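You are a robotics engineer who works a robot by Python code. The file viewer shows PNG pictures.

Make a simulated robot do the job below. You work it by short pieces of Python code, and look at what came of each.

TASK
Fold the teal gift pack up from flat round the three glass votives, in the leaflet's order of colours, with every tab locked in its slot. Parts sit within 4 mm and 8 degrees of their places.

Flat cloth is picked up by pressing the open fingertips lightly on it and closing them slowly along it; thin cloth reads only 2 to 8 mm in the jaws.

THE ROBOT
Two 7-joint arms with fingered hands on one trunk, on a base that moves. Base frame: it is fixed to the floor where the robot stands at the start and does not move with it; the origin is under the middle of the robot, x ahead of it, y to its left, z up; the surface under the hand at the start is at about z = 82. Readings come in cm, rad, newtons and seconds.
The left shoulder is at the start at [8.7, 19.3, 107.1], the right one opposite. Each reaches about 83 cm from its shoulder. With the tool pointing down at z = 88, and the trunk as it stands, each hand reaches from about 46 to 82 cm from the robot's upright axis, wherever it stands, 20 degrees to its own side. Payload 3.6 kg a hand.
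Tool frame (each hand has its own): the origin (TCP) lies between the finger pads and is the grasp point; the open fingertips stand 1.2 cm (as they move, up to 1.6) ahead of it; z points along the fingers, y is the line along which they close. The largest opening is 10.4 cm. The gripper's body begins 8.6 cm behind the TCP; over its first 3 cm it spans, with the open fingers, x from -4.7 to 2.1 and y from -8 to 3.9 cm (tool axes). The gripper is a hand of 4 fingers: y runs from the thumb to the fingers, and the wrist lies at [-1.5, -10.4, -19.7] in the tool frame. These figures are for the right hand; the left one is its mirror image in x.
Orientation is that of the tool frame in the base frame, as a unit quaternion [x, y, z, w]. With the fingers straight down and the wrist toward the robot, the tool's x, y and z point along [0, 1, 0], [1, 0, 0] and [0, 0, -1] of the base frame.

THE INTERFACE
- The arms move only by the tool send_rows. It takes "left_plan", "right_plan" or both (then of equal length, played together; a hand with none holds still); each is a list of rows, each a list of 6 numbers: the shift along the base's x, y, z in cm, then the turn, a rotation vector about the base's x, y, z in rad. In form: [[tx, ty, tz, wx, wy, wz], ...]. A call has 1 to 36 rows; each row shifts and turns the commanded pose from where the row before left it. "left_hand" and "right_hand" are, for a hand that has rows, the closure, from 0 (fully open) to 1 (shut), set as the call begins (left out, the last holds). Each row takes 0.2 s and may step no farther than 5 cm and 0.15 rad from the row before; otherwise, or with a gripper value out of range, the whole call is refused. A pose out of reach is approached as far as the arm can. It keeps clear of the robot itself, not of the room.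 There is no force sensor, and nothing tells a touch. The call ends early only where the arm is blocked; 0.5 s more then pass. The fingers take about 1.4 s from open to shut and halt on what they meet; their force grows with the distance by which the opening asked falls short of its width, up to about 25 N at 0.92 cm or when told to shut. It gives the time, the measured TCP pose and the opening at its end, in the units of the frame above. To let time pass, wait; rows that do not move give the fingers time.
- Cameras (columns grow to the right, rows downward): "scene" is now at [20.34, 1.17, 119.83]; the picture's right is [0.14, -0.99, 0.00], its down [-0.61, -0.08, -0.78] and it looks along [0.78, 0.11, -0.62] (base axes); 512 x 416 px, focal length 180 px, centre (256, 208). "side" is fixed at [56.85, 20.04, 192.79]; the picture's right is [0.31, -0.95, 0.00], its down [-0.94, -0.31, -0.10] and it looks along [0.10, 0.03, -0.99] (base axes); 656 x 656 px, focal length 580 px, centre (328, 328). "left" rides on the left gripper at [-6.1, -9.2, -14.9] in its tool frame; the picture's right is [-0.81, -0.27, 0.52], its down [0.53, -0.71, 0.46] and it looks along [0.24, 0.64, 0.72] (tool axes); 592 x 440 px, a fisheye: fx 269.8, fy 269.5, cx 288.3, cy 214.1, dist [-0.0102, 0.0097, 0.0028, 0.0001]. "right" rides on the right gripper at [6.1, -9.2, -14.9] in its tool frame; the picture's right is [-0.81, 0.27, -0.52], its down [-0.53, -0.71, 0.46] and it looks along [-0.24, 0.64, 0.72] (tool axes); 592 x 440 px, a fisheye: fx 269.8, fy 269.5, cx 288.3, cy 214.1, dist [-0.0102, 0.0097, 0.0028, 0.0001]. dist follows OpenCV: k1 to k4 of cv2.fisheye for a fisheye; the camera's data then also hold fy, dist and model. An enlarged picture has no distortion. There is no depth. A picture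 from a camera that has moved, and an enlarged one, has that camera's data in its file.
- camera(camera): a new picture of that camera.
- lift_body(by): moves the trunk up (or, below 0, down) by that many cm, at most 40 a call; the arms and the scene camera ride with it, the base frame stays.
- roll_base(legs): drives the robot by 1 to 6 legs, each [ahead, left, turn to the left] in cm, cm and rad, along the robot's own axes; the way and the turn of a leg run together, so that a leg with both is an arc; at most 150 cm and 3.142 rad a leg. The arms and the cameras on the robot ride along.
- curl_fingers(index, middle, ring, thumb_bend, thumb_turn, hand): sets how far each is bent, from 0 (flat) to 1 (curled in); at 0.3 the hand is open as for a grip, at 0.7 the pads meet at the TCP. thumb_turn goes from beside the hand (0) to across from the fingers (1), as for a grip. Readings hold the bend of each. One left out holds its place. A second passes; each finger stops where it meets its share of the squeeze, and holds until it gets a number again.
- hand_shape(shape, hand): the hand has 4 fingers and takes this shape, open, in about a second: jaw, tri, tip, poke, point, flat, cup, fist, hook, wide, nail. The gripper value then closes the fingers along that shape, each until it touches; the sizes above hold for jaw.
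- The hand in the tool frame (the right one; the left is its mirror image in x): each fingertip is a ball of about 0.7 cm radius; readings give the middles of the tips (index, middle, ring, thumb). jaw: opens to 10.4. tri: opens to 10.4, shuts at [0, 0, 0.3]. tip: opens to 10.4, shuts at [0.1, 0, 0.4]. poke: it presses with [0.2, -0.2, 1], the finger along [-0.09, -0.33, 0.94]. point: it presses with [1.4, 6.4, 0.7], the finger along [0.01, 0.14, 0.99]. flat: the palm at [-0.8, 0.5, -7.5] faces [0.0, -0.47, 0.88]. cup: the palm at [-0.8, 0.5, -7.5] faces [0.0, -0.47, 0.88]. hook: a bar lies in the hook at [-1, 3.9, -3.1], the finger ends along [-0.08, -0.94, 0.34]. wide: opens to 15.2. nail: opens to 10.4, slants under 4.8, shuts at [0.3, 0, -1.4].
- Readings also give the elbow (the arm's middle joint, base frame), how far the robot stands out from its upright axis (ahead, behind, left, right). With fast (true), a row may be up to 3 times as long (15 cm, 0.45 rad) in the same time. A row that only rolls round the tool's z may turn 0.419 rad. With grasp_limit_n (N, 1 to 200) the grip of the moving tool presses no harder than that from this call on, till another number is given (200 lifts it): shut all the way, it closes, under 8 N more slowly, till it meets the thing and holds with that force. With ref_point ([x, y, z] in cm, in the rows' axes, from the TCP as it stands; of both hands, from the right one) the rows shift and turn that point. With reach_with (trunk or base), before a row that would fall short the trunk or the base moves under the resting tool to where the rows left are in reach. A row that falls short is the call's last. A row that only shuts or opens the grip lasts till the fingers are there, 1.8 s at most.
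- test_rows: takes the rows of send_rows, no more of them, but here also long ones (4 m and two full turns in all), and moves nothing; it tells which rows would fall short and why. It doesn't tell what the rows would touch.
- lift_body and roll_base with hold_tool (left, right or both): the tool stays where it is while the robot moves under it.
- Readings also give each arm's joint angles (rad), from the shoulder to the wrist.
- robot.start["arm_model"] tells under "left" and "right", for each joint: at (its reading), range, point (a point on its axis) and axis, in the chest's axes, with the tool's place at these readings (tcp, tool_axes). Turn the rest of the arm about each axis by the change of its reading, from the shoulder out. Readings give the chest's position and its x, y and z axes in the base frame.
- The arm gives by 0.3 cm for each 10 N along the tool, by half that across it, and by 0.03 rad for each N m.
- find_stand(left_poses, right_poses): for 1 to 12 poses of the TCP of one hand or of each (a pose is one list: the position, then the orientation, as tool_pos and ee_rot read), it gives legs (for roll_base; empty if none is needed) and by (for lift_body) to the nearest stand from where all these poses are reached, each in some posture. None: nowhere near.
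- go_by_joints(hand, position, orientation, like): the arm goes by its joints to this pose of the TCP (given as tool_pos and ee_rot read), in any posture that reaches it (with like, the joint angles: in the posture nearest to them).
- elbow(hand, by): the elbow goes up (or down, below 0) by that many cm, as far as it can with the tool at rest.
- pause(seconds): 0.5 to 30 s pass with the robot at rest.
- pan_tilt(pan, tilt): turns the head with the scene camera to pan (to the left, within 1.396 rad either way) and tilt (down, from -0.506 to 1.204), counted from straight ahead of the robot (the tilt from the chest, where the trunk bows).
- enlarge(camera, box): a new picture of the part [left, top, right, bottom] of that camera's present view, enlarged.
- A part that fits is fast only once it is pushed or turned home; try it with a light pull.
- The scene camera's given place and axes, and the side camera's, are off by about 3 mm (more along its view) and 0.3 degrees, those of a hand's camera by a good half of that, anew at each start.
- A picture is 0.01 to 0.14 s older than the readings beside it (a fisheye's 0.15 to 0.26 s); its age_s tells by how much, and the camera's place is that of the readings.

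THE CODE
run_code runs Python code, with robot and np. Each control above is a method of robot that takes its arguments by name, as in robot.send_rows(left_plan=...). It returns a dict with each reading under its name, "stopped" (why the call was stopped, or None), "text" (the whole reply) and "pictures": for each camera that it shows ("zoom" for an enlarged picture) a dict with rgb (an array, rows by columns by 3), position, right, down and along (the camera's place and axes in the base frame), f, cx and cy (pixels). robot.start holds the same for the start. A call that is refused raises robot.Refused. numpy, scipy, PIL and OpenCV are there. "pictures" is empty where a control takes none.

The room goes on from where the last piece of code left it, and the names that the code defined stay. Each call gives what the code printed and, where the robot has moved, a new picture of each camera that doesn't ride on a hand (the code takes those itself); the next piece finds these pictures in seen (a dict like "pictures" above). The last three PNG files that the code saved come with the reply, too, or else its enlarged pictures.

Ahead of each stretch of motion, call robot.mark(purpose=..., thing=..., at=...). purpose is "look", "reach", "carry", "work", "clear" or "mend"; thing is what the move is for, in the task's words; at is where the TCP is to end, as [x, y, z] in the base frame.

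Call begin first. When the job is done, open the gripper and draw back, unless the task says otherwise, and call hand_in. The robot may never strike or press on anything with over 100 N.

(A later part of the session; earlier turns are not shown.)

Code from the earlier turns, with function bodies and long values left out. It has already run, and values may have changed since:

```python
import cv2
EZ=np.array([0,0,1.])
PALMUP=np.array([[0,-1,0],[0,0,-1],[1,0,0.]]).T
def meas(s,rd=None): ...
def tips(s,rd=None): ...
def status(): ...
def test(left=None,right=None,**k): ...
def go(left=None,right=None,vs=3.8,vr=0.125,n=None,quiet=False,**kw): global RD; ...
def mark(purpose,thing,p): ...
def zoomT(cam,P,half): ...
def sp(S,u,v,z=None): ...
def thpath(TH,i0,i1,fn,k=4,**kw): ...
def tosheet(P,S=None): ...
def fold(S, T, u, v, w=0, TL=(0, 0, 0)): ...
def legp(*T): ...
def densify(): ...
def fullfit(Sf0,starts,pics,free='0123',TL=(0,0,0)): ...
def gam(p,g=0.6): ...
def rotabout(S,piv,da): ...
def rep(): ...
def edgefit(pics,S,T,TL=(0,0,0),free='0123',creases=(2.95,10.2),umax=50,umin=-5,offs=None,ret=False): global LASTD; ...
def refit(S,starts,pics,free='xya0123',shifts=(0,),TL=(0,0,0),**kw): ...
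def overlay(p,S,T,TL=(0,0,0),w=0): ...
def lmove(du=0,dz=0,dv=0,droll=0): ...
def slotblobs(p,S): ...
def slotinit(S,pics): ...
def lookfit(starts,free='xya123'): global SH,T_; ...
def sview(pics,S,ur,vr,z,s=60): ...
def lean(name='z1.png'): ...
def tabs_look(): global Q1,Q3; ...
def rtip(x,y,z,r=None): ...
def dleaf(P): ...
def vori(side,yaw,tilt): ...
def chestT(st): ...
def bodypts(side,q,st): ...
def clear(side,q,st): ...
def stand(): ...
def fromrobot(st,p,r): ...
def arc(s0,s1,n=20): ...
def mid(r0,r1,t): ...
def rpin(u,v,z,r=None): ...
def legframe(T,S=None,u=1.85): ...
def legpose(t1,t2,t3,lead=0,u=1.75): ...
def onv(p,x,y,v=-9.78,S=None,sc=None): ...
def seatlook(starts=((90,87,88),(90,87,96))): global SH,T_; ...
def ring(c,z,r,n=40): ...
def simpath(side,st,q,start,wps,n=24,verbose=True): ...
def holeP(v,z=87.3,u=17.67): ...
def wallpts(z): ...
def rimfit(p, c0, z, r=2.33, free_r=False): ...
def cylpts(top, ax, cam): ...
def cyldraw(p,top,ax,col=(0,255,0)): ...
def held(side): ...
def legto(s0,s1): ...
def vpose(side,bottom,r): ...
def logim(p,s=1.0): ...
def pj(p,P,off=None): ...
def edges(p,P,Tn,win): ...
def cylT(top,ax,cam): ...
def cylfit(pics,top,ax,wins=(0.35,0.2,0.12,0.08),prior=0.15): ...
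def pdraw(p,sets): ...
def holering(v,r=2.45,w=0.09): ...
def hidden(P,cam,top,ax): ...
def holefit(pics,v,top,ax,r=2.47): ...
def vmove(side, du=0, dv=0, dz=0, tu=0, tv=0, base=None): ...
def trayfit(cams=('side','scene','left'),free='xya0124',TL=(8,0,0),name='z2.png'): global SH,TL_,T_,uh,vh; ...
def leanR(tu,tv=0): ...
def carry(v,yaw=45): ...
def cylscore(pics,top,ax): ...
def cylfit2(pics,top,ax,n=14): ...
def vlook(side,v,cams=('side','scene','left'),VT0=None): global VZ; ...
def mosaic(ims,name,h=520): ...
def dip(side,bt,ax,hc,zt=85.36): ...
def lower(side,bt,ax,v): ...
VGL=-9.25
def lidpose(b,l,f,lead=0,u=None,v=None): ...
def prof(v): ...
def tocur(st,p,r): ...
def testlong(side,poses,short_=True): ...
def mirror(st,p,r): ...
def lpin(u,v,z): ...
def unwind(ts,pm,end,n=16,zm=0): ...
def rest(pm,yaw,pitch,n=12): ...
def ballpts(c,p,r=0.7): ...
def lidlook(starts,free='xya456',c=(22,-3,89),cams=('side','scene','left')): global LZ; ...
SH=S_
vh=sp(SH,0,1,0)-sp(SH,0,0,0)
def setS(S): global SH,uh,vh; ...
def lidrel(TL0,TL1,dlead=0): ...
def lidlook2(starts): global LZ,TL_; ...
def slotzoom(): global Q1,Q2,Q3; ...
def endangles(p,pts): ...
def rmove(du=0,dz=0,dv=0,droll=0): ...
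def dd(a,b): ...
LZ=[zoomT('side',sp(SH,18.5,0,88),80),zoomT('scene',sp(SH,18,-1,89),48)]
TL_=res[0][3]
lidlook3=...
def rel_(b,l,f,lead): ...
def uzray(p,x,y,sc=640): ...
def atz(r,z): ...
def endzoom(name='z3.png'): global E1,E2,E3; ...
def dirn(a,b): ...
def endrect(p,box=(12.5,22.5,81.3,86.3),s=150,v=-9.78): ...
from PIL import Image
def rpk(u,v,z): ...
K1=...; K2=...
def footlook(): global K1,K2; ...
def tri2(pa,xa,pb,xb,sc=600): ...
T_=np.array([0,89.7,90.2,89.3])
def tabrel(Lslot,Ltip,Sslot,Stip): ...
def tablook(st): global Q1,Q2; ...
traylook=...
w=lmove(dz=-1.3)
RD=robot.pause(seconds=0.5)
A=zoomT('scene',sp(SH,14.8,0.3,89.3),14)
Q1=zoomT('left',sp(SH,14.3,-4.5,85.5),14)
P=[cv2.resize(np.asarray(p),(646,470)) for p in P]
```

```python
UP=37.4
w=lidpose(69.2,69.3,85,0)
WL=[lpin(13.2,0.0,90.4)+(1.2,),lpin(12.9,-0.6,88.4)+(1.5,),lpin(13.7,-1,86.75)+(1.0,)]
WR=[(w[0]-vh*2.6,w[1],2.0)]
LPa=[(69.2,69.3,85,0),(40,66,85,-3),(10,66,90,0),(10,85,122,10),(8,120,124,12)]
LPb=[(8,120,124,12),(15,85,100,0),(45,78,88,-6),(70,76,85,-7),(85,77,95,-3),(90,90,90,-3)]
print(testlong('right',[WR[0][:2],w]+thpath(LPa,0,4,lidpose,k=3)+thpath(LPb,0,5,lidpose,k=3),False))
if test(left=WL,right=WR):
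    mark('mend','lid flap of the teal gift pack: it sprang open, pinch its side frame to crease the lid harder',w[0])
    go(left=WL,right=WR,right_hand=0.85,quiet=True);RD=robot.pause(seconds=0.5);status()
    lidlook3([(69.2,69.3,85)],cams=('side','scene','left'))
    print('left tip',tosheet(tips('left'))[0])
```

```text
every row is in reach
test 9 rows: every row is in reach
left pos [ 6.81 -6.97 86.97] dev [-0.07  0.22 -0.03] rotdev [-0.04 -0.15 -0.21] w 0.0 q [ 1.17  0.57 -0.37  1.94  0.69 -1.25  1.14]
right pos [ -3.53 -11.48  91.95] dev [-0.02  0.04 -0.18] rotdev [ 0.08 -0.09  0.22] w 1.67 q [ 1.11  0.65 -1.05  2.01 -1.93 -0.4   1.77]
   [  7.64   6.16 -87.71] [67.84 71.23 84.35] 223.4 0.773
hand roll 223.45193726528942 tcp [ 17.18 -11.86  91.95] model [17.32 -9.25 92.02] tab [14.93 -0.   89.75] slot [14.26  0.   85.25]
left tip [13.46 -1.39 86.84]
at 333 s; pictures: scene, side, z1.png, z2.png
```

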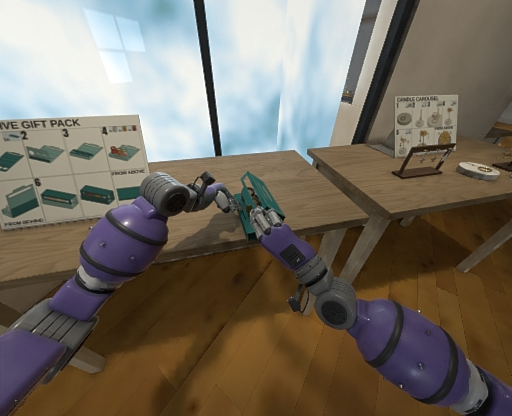

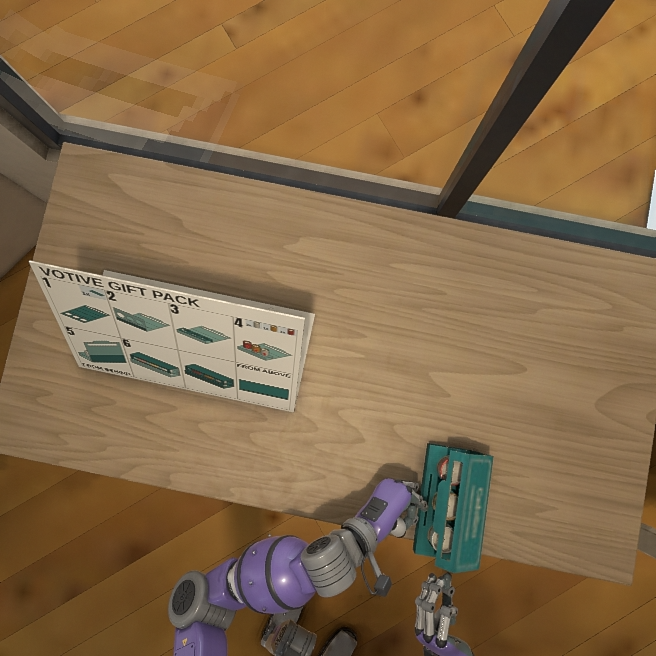

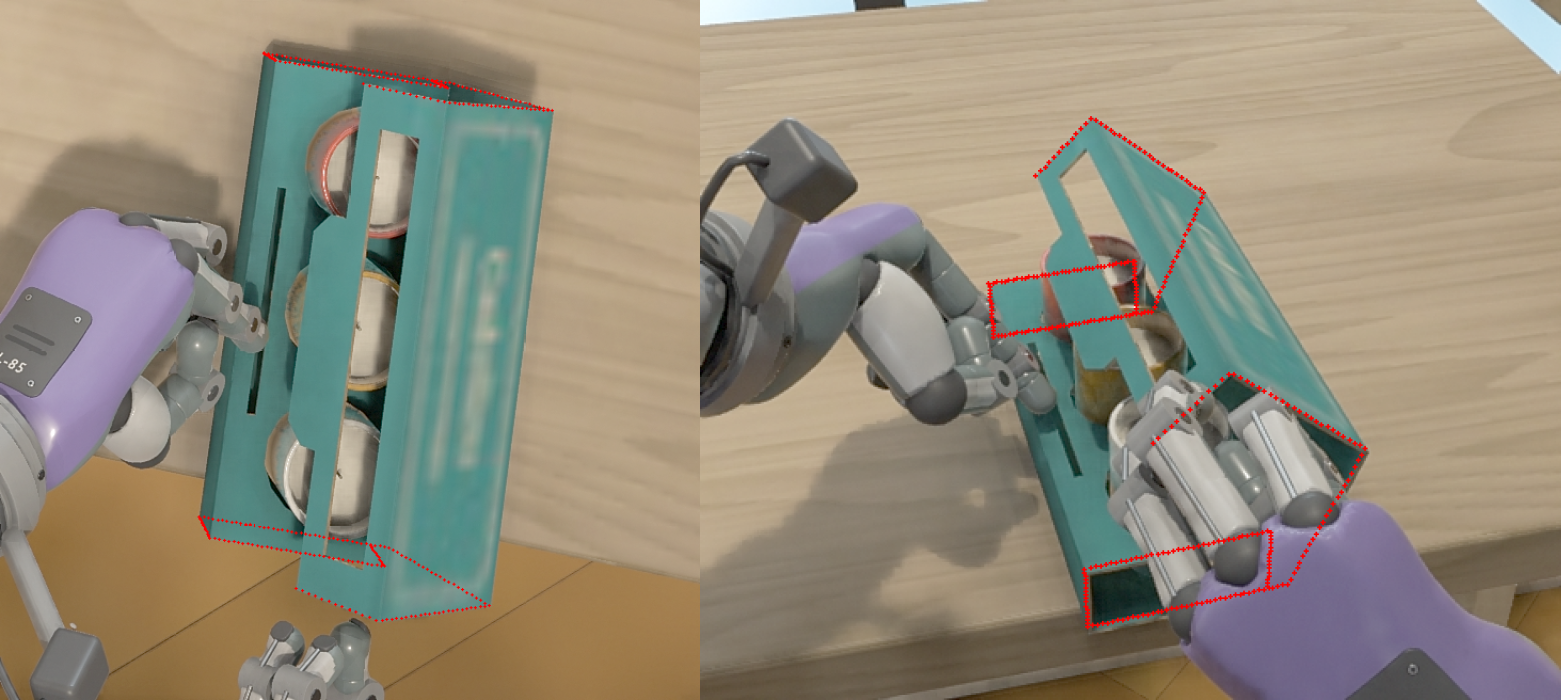

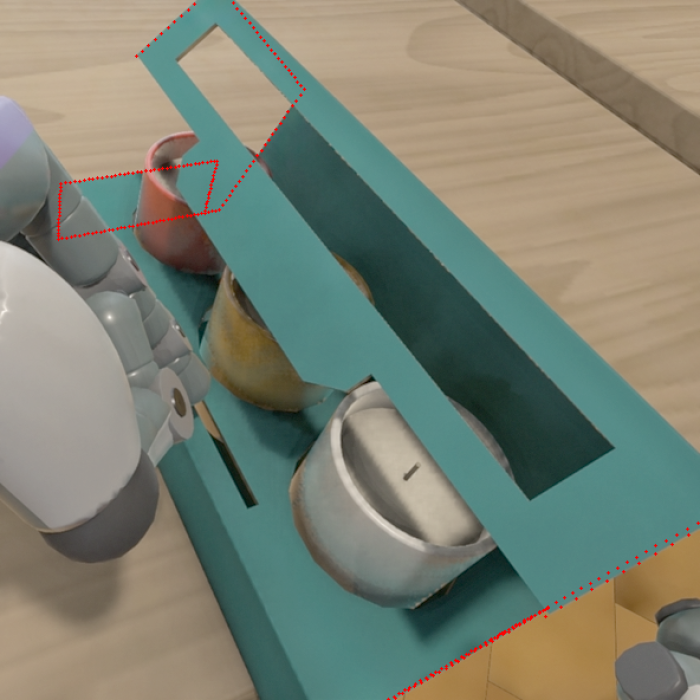

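```python
TL0=(68.3,70.8,84.5)
w=lidpose(*TL0,0);w=(w[0]+EZ*0.08,w[1])
go(left=[lpin(13.85,-1,86.08)+(0.25,)],right=[w+(0.9,)],quiet=True)
RD=robot.send_rows(right_plan=[[0]*6],right_hand=1.0);status();print(tosheet(tips('right')),tosheet(tips('left'))[0])
LPa=[TL0+(0,),(42,67,85,-3),(14,70,96,2),(10,88,118,9),(8,120,124,12)]
W=thpath(LPa,0,3,rel_,k=4)
if test(right=W,vs=1.4,vr=0.1):
    mark('work','lid of the teal gift pack: crease the lid and its flap past square',lidpose(*LPa[4])[0])
    go(right=W,vs=1.4,vr=0.1,quiet=True);RD=robot.pause(seconds=0.5);status()
    def curllook(st):
        global LZ,TL_
        LZ=[zoomT('side',sp(SH,22,0,86),95),zoomT('scene',sp(SH,22,-2,87),55),zoomT('left',sp(SH,22,-3,87),130),zoomT('right',sp(SH,23.5,-9.7,85.5),130)]
        res=[]
        for t in st:
            S_,Tq,TLq,q=edgefit(LZ,SH,list(T_),t,free='xya456');res.append((q,S_,Tq,TLq,LASTD))
        res.sort(key=lambda a:-a[0])
        for r_ in res[:3]: print('  ',r_[1],r_[3],round(sum(r_[3]),1),round(r_[0],3))
        for p,d in zip(LZ,res[0][4]): p['_off']=d
        setS(res[0][1]);TL_=res[0][3]
        ims=[pdraw(p,[(prof(-9.78),(255,0,0)),(prof(9.78),(255,0,0))]) for p in LZ]
        mosaic(ims[:2],'z1.png',700);mosaic(ims[2:],'z2.png',700)
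        Image.fromarray(endrect(LZ[3],box=(12.5,31,81,94),s=70)).save('z3.png')
        p,r=meas('right');m=r@PALMUP.T
        print('hand roll',(-np.degrees(np.arctan2(m[2,1],m[1,1])))%360,'tcp',tosheet(p)[0],'model',tosheet(fold(SH,T_,[UP],[VGL],0,TL_))[0],'tab',tosheet(fold(SH,T_,[40.7],[0],0,TL_))[0])
    curllook([(10,88,118),(10,90,108),(12,85,126),(7,92,114)])
```

```text
left pos [ 7.03 -7.18 86.3 ] dev [ 0.15  0.14 -0.03] rotdev [-0.04 -0.15 -0.21] w 0.0 q [ 1.15  0.57 -0.38  1.94  0.69 -1.24  1.14]
right pos [ -0.79 -11.54  92.07] dev [ 0.13 -0.07 -0.04] rotdev [ 0.22 -0.13  0.01] w 0.01 q [ 1.19  0.61 -1.08  1.91 -1.95 -0.41  1.83]
[[ 16.25  -8.67  91.86]
 [ 17.58  -8.86  93.13]
 [ 19.69 -14.72  93.28]
 [ 17.88  -8.83  91.51]] [13.67 -1.18 86.17]
test 18 rows: every row is in reach
left pos [ 7.03 -7.17 86.29] dev [ 0.15  0.15 -0.04] rotdev [-0.04 -0.15 -0.21] w 0.0 q [ 1.15  0.57 -0.38  1.94  0.69 -1.24  1.14]
right pos [ -0.5  -19.91  89.35] dev [ 0.07  0.11 -0.11] rotdev [0.39 0.13 0.07] w 0.01 q [ 1.29  0.79 -1.18  1.77 -2.21 -0.59  2.25]
   [  7.75   6.03 -88.18] [ 10.95  88.58 117.34] 216.9 0.756
   [  7.75   6.03 -88.18] [ 10.95  88.58 117.34] 216.9 0.756
   [  7.75   6.03 -88.18] [ 10.95  88.58 117.34] 216.9 0.756
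hand roll 224.6339399697618 tcp [25.67 -9.07 89.35] model [25.64 -9.25 89.44] tab [23.   -0.   87.46]
at 341 s; pictures: scene, side, z1.png, z2.png, z3.png
```

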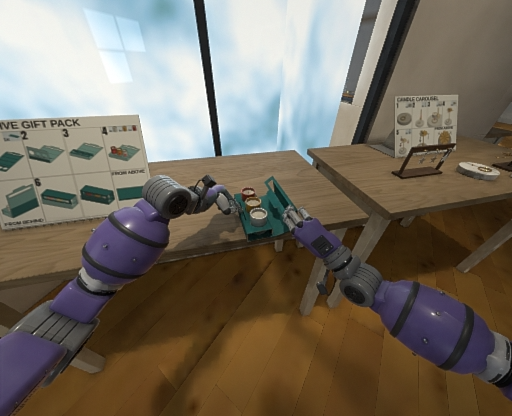

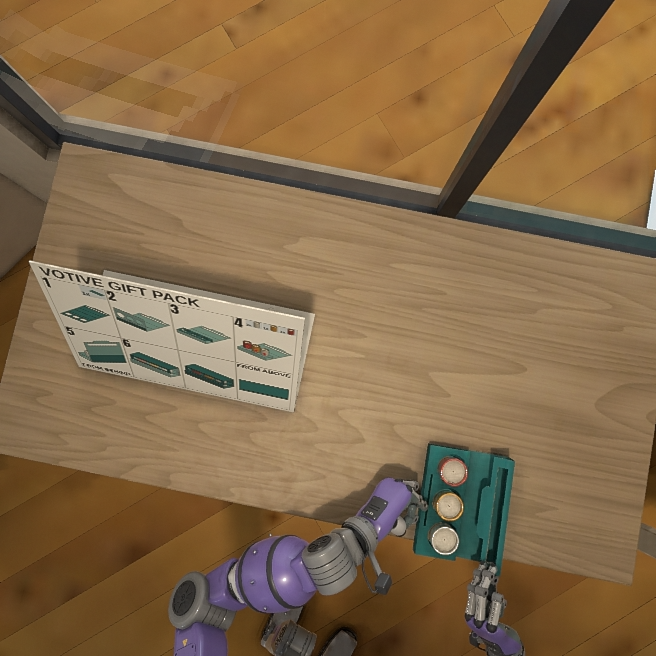

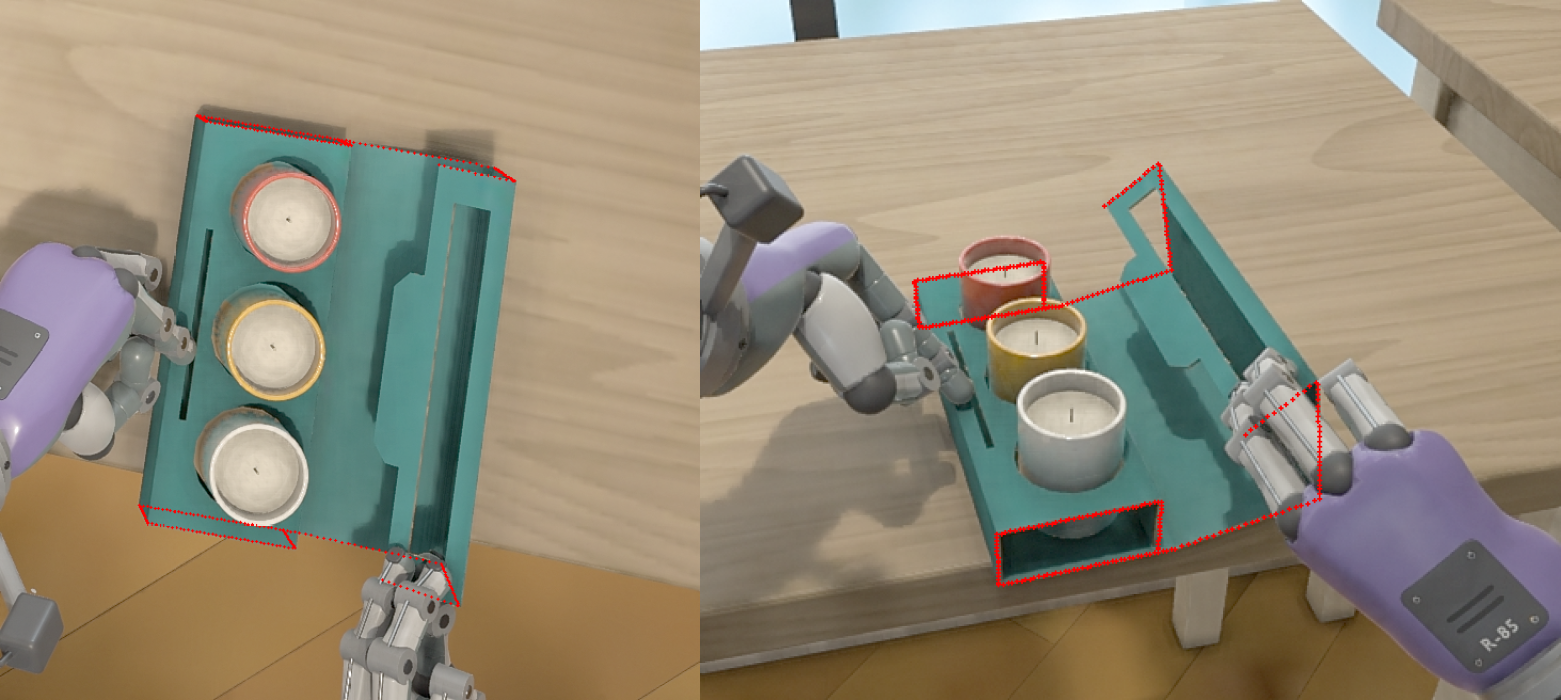

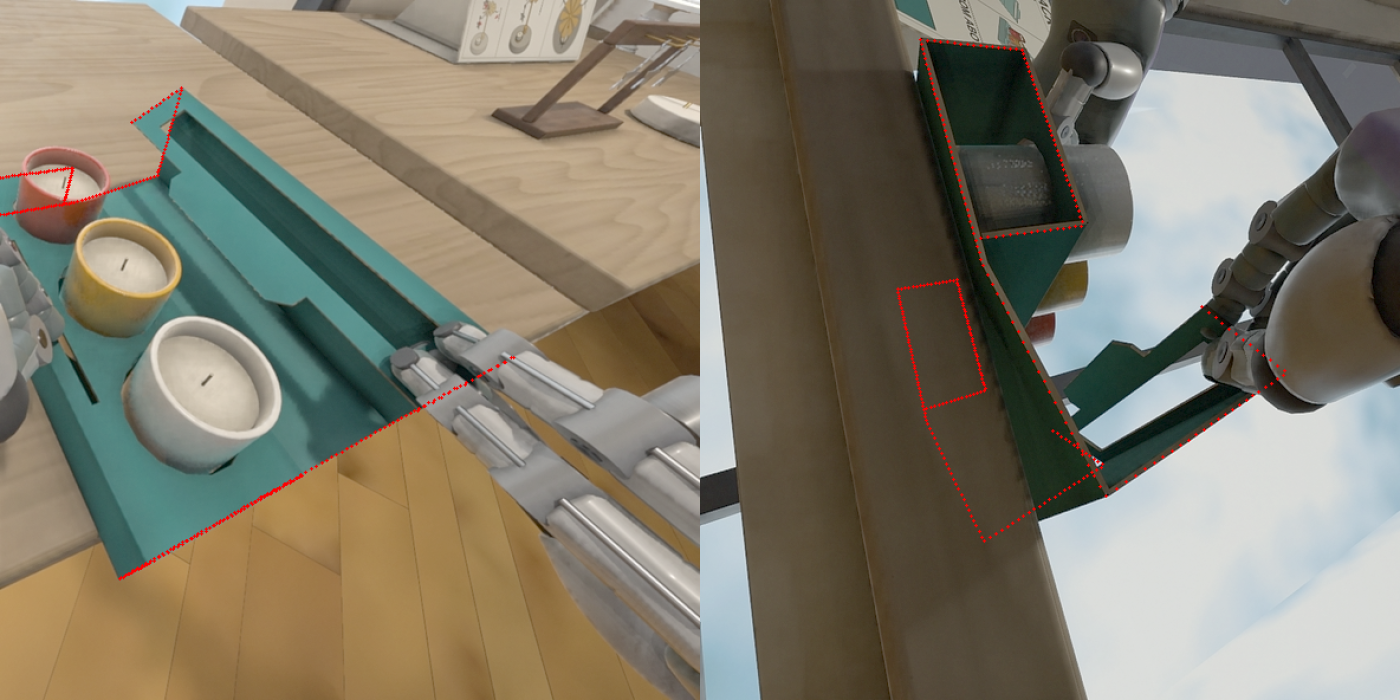

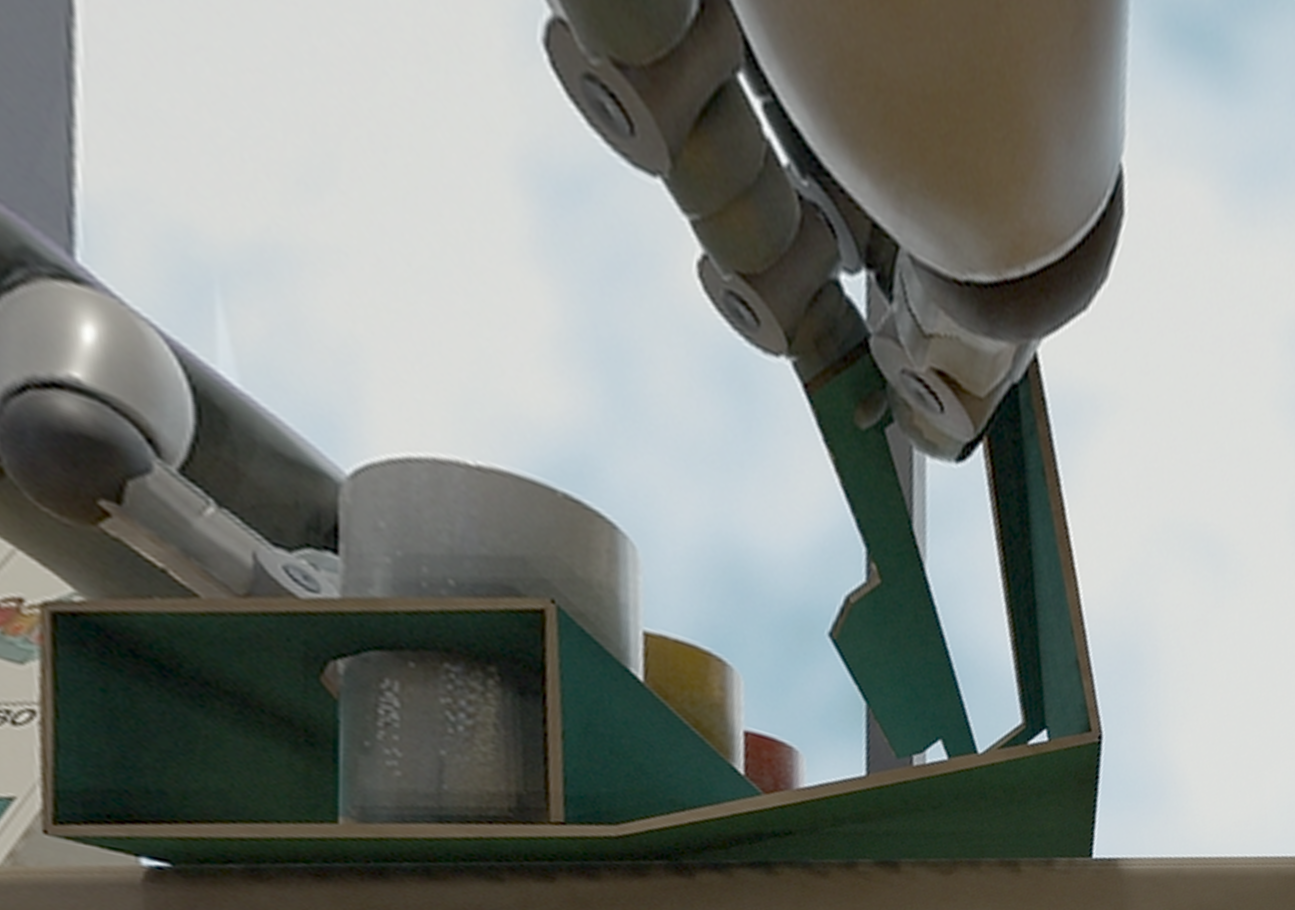

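```python
TL0=tuple(TL_)
LPa=[TL0+(0,),(9.5,105,121,1),(8,121,123,2.5)]
W=thpath(LPa,0,2,rel_,k=3)
if test(right=W,vs=1.0,vr=0.09):
    go(right=W,vs=1.0,vr=0.09,quiet=True);RD=robot.pause(seconds=1.5);status()
    curllook([(8,121,123),(9,118,118),(7,122,128)])
```

```text
test 9 rows: every row is in reach
left pos [ 7.01 -7.16 86.3 ] dev [ 0.13  0.16 -0.03] rotdev [-0.04 -0.15 -0.21] w 0.0 q [ 1.15  0.57 -0.38  1.94  0.69 -1.24  1.14]
right pos [ -0.67 -17.57  86.89] dev [-0.03  0.06 -0.08] rotdev [ 0.14  0.35 -0.04] w 0.01 q [ 1.45  0.84 -1.29  1.87 -2.41 -0.21  2.  ]
   [  7.67   5.93 -87.9 ] [ 10.38 121.02 122.83] 254.2 0.769
   [  7.67   5.93 -87.9 ] [ 10.38 121.02 122.83] 254.2 0.769
   [  7.67   5.93 -87.9 ] [ 10.38 121.02 122.83] 254.2 0.769
hand roll 262.4964164237155 tcp [23.19 -9.2  86.89] model [23.04 -9.25 87.02] tab [22.14 -0.   83.84]
at 345 s; pictures: scene, side, z1.png, z2.png, z3.png
```

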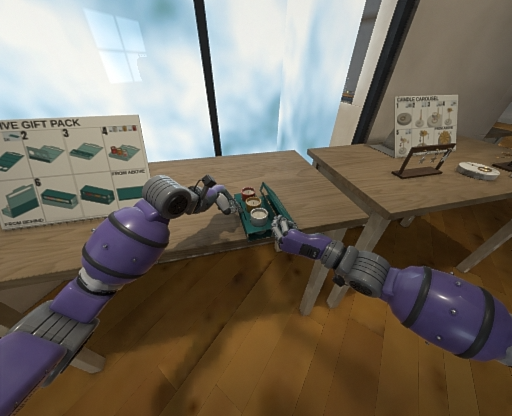

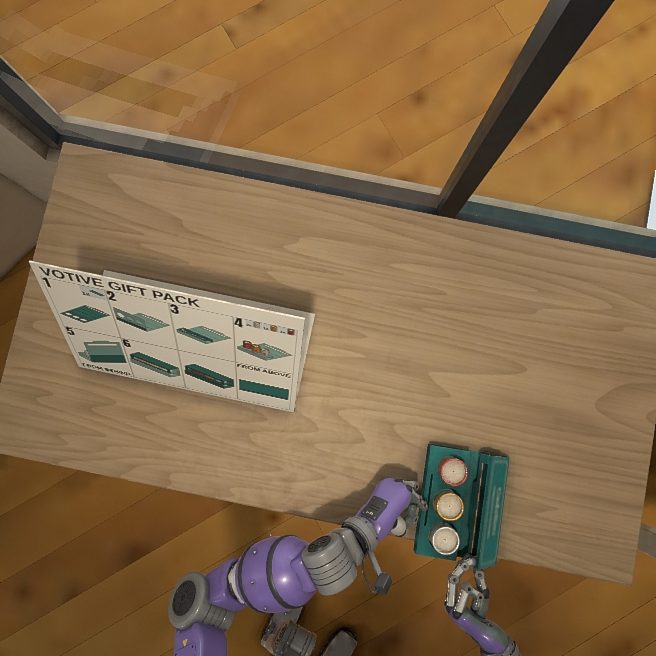

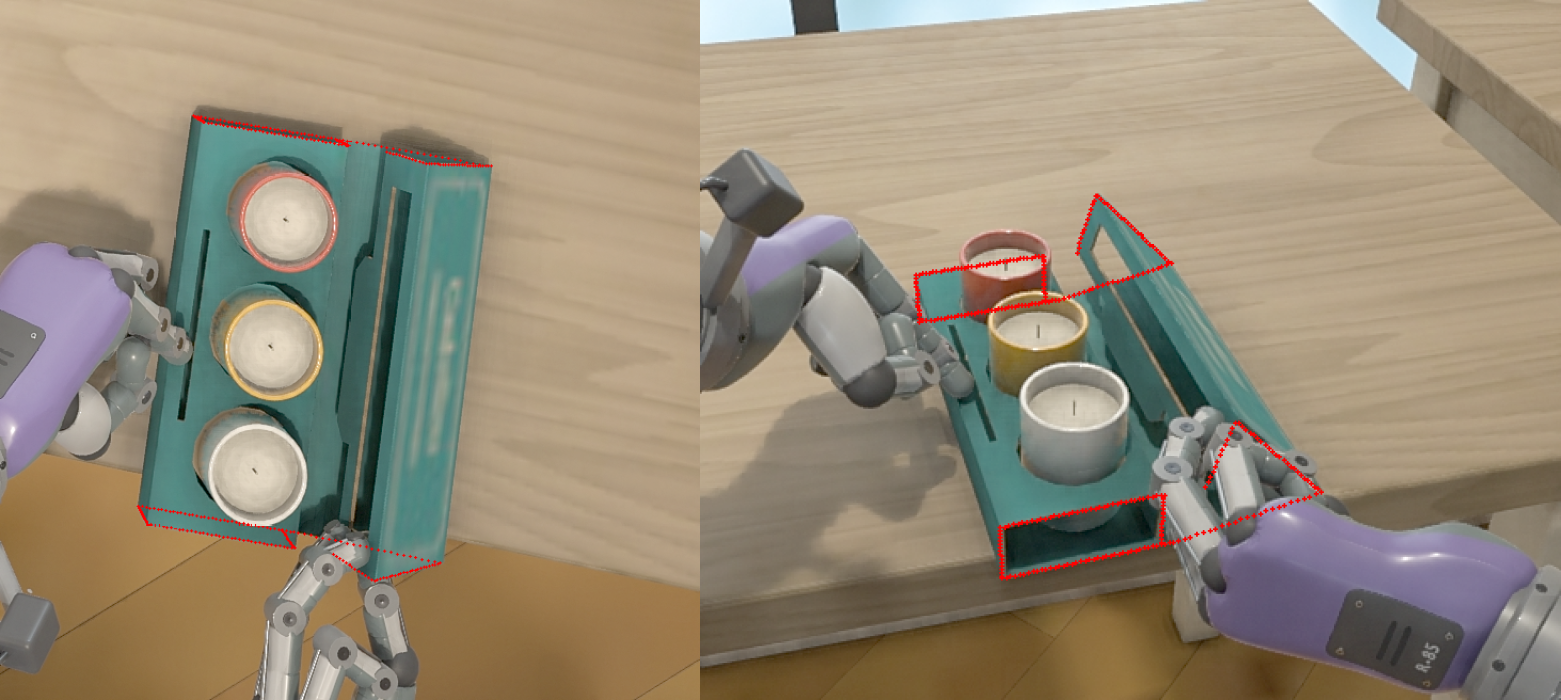

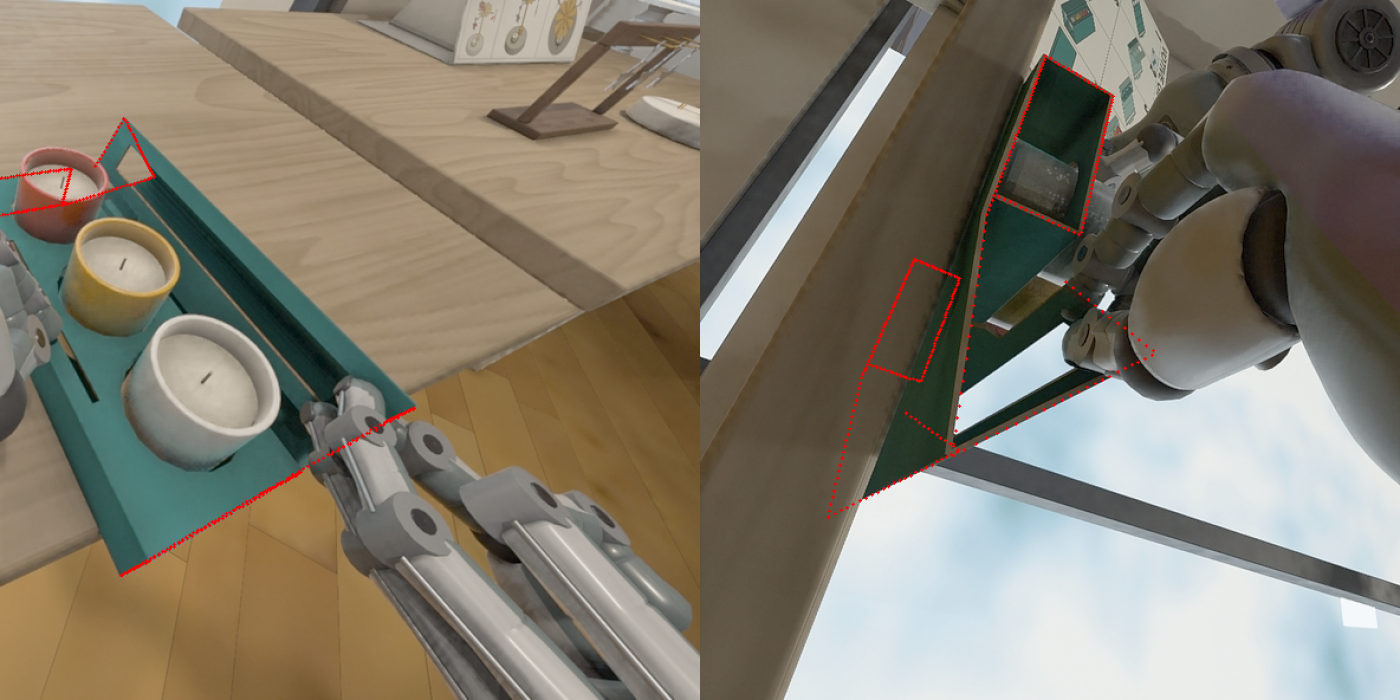

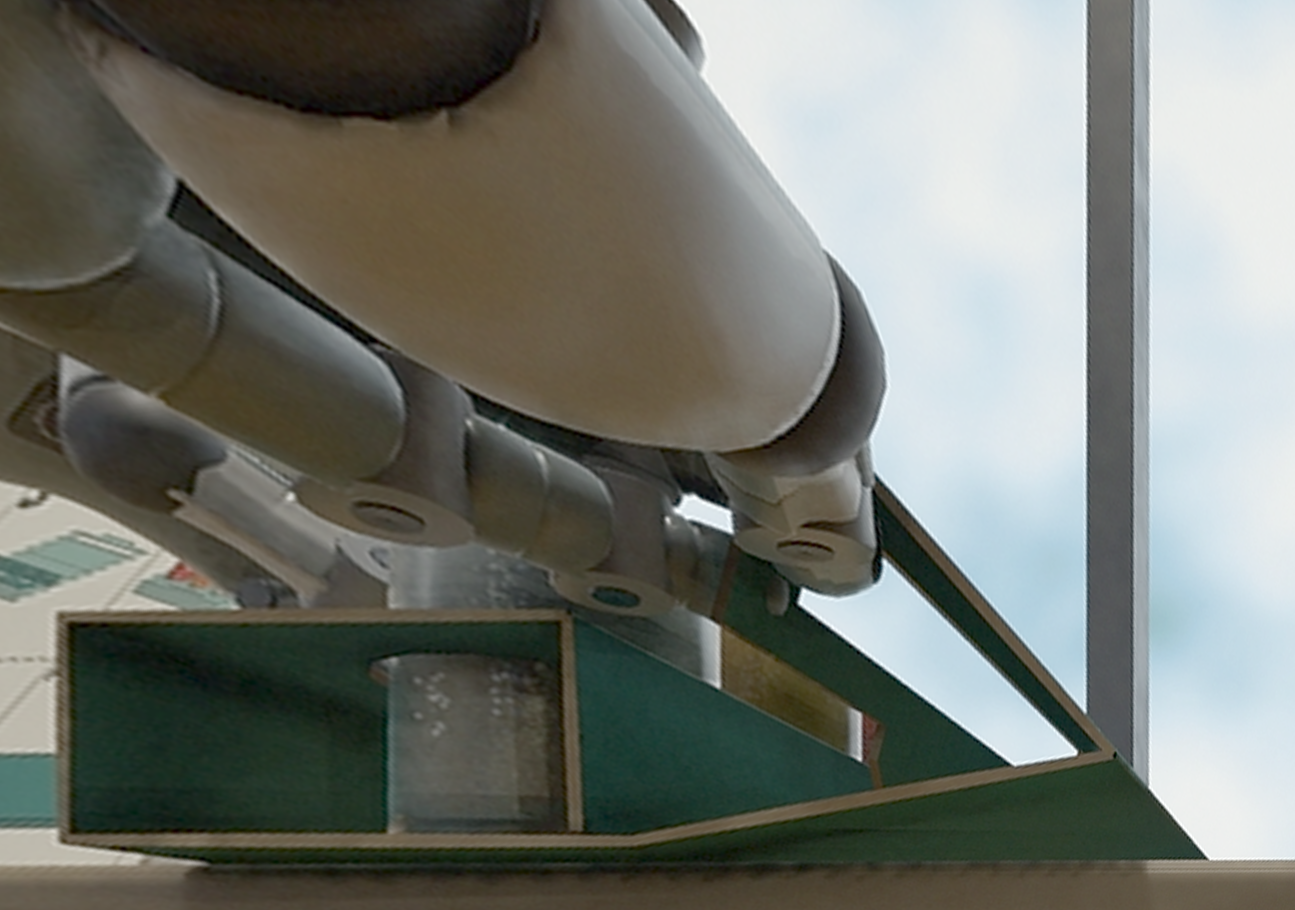

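```python
RD=robot.pause(seconds=1.5)
TL0=tuple(TL_)
LPb=[TL0+(0,),(15,100,104,-7),(22,87,88,-13),(42,86,85,-14.5)]
W=thpath(LPb,0,3,rel_,k=4)
if test(right=W,vs=1.2,vr=0.1):
    mark('work','lid of the teal gift pack: fold it back over the votives',lidpose(85,79,95)[0])
    go(right=W,vs=1.2,vr=0.1,quiet=True);RD=robot.pause(seconds=0.5);status()
    curllook([(42,86,85),(44,83,92),(40,88,80)])
```

```text
test 17 rows: every row is in reach
left pos [ 7.04 -7.18 86.28] dev [ 0.16  0.14 -0.05] rotdev [-0.04 -0.15 -0.21] w 0.0 q [ 1.15  0.57 -0.38  1.94  0.69 -1.24  1.14]
right pos [ -0.87 -15.2   91.33] dev [-0.14  0.07 -0.06] rotdev [0.27 0.05 0.01] w 0.01 q [ 1.13  0.61 -1.05  1.84 -2.01 -0.59  2.14]
   [  7.62   5.98 -87.97] [38.07 89.41 80.79] 208.3 0.726
   [  7.62   5.98 -87.97] [38.07 89.41 80.79] 208.3 0.726
   [  7.62   5.98 -87.97] [38.07 89.41 80.78] 208.3 0.726
hand roll 206.64720030690327 tcp [20.87 -9.24 91.33] model [20.96 -9.25 91.25] tab [18.05 -0.   89.68]
at 351 s; pictures: scene, side, z1.png, z2.png, z3.png
```

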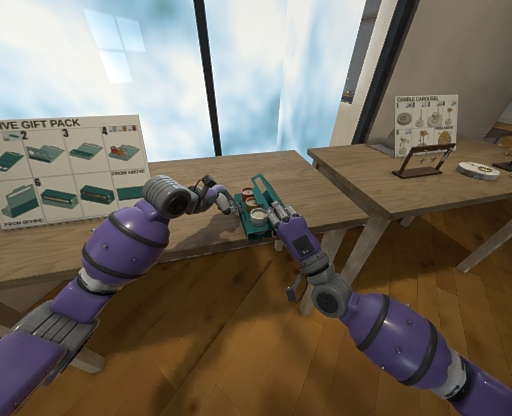

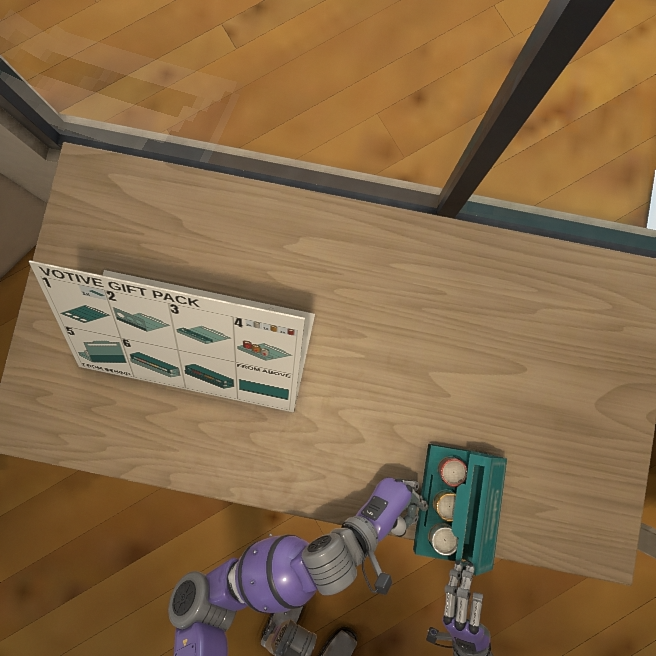

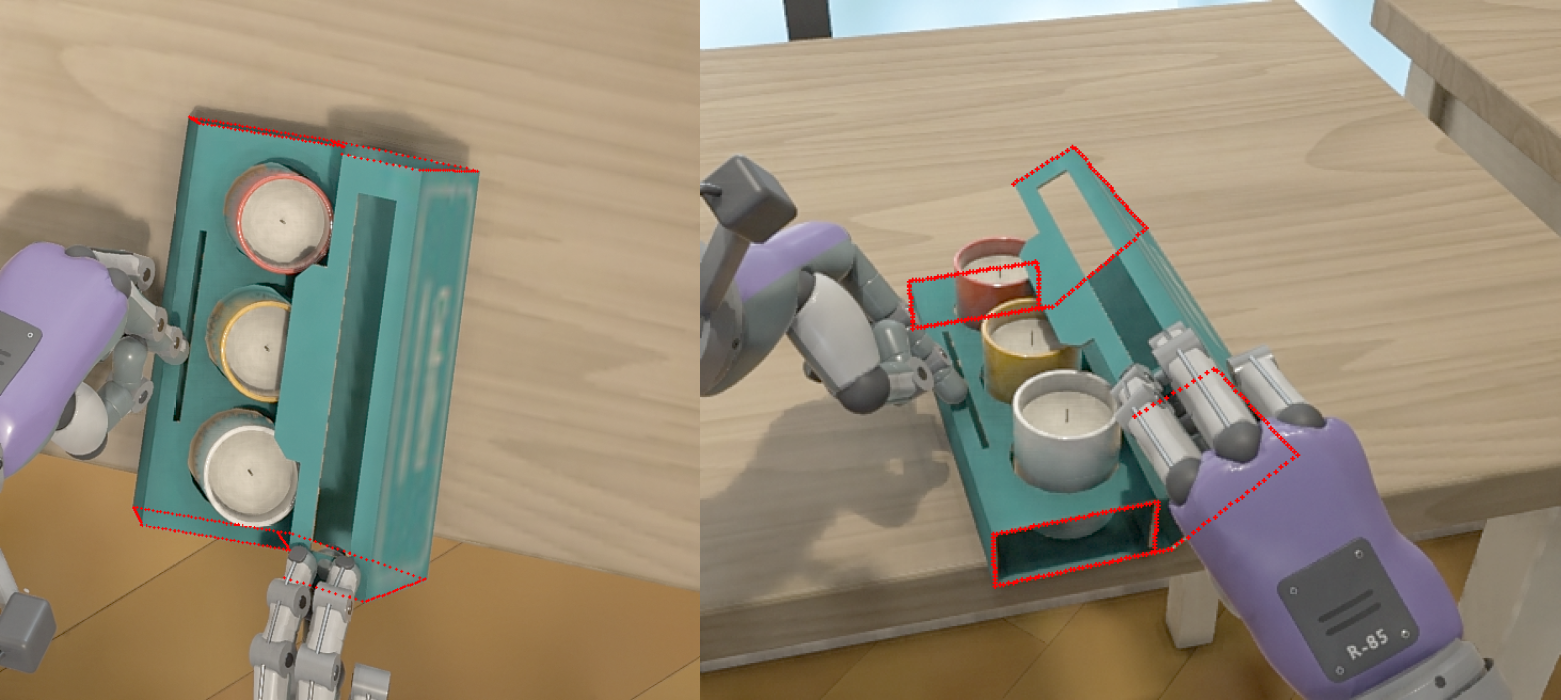

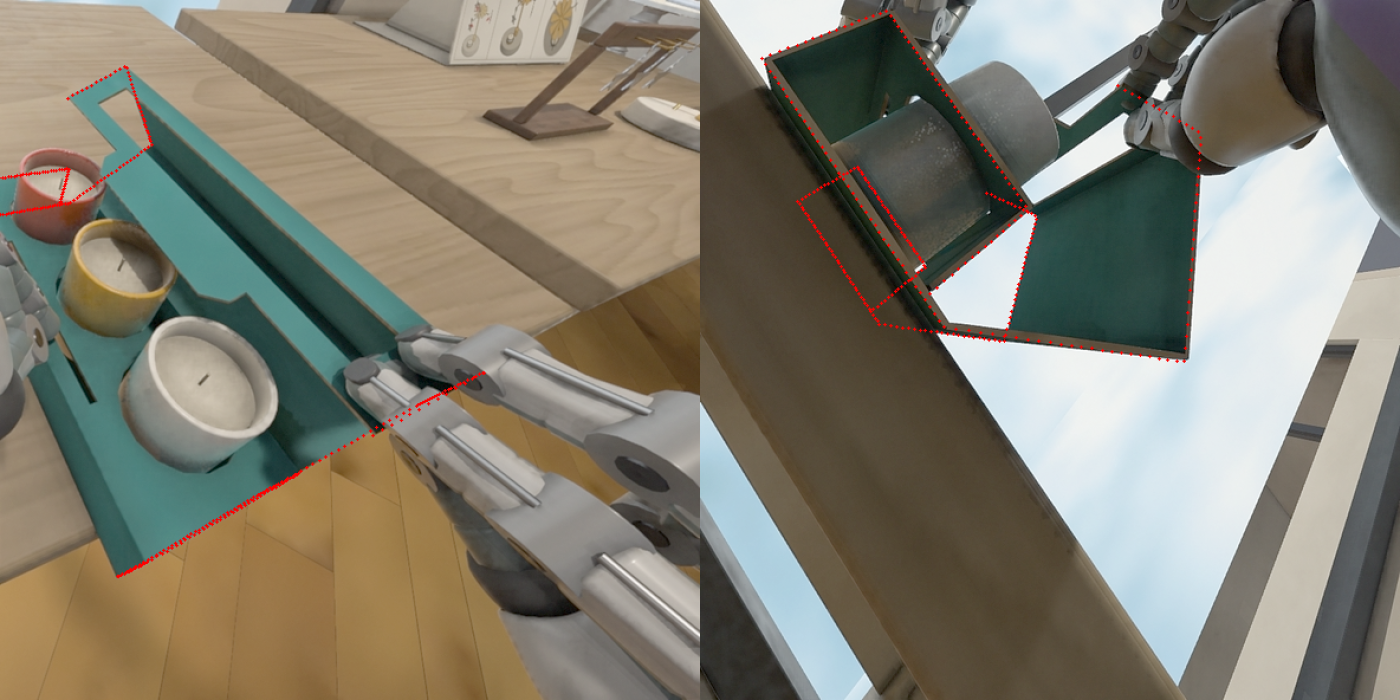

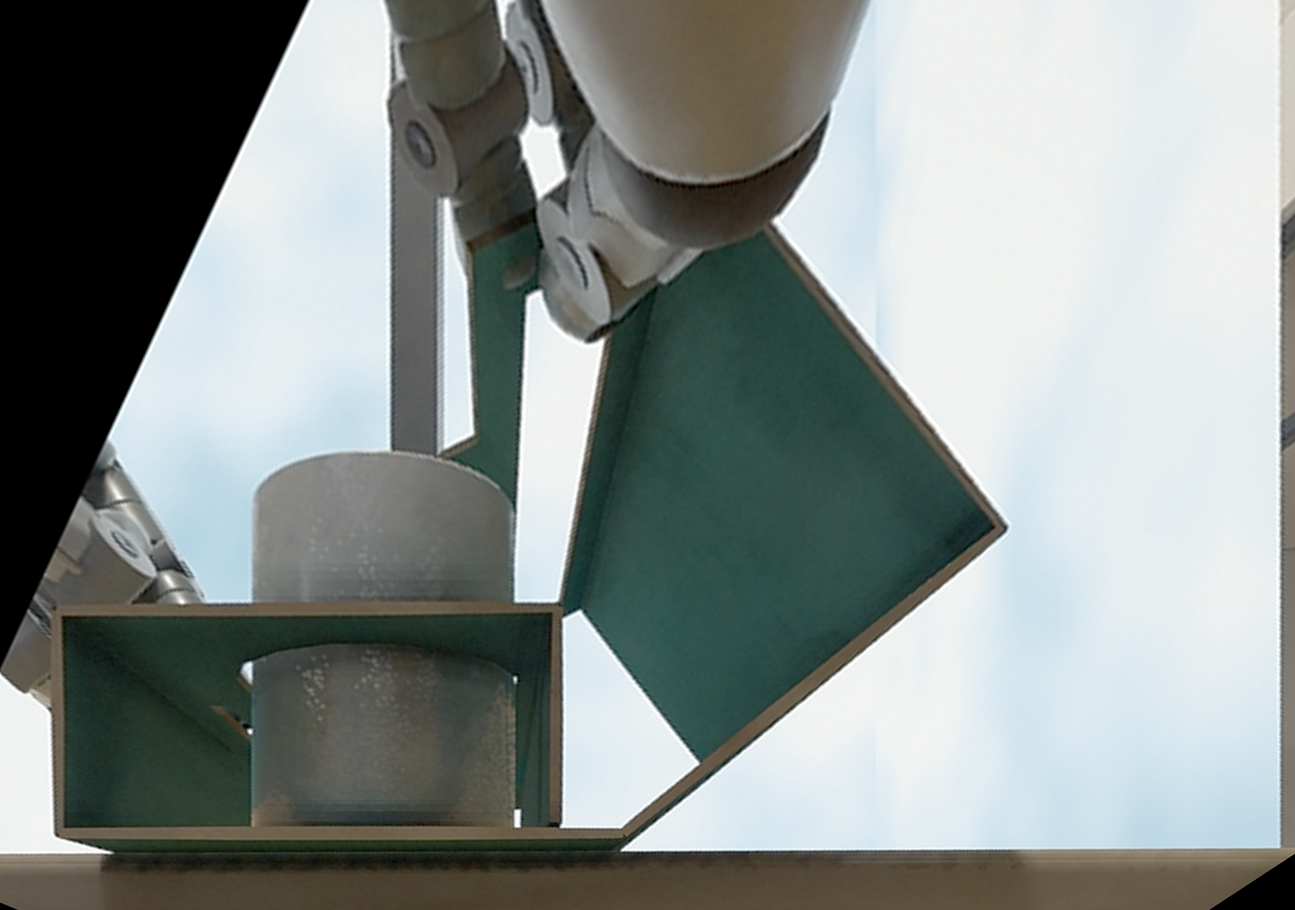

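```python
TL0=tuple(TL_)
LPb=[TL0+(0,),(55,84,84,0.3),(66,80,83,0),(73.5,79,84,0)]
W=thpath(LPb,0,3,rel_,k=3)
if test(right=W,vs=1.0,vr=0.09):
    go(right=W,vs=1.0,vr=0.09,quiet=True);RD=robot.pause(seconds=0.5);status()
    lidlook3([(73.5,79,84),(71,82,82),(75,77,87)],c=(17,-1,87),cams=('side','scene','left','right'))
    traylook()
```

```text
test 7 rows: every row is in reach
left pos [ 7.03 -7.19 86.3 ] dev [ 0.15  0.13 -0.03] rotdev [-0.03 -0.34 -0.23] w 0.0 q [ 1.15  0.57 -0.38  1.94  0.69 -1.23  1.14]
right pos [ -0.99 -10.34  90.77] dev [-0.08  0.02  0.04] rotdev [ 0.16 -0.29  0.21] w 0.01 q [ 1.17  0.6  -1.04  1.93 -2.06 -0.25  1.77]
   [  8.82   7.1  -91.92] [58.87 87.98 77.82] 224.7 0.728
   [  8.82   7.1  -91.93] [58.88 87.97 77.85] 224.7 0.727
   [  8.82   7.1  -91.93] [58.89 87.95 77.87] 224.7 0.727
hand roll 235.01018530443514 tcp [17.76 -9.22 90.77] model [17.73 -9.25 90.72] tab [15.39  0.   88.4 ] slot [14.26  0.   85.25]
cam [[ 22.89 -23.62  80.33]]
at 354 s; pictures: scene, side, z1.png, z2.png, z3.png
```

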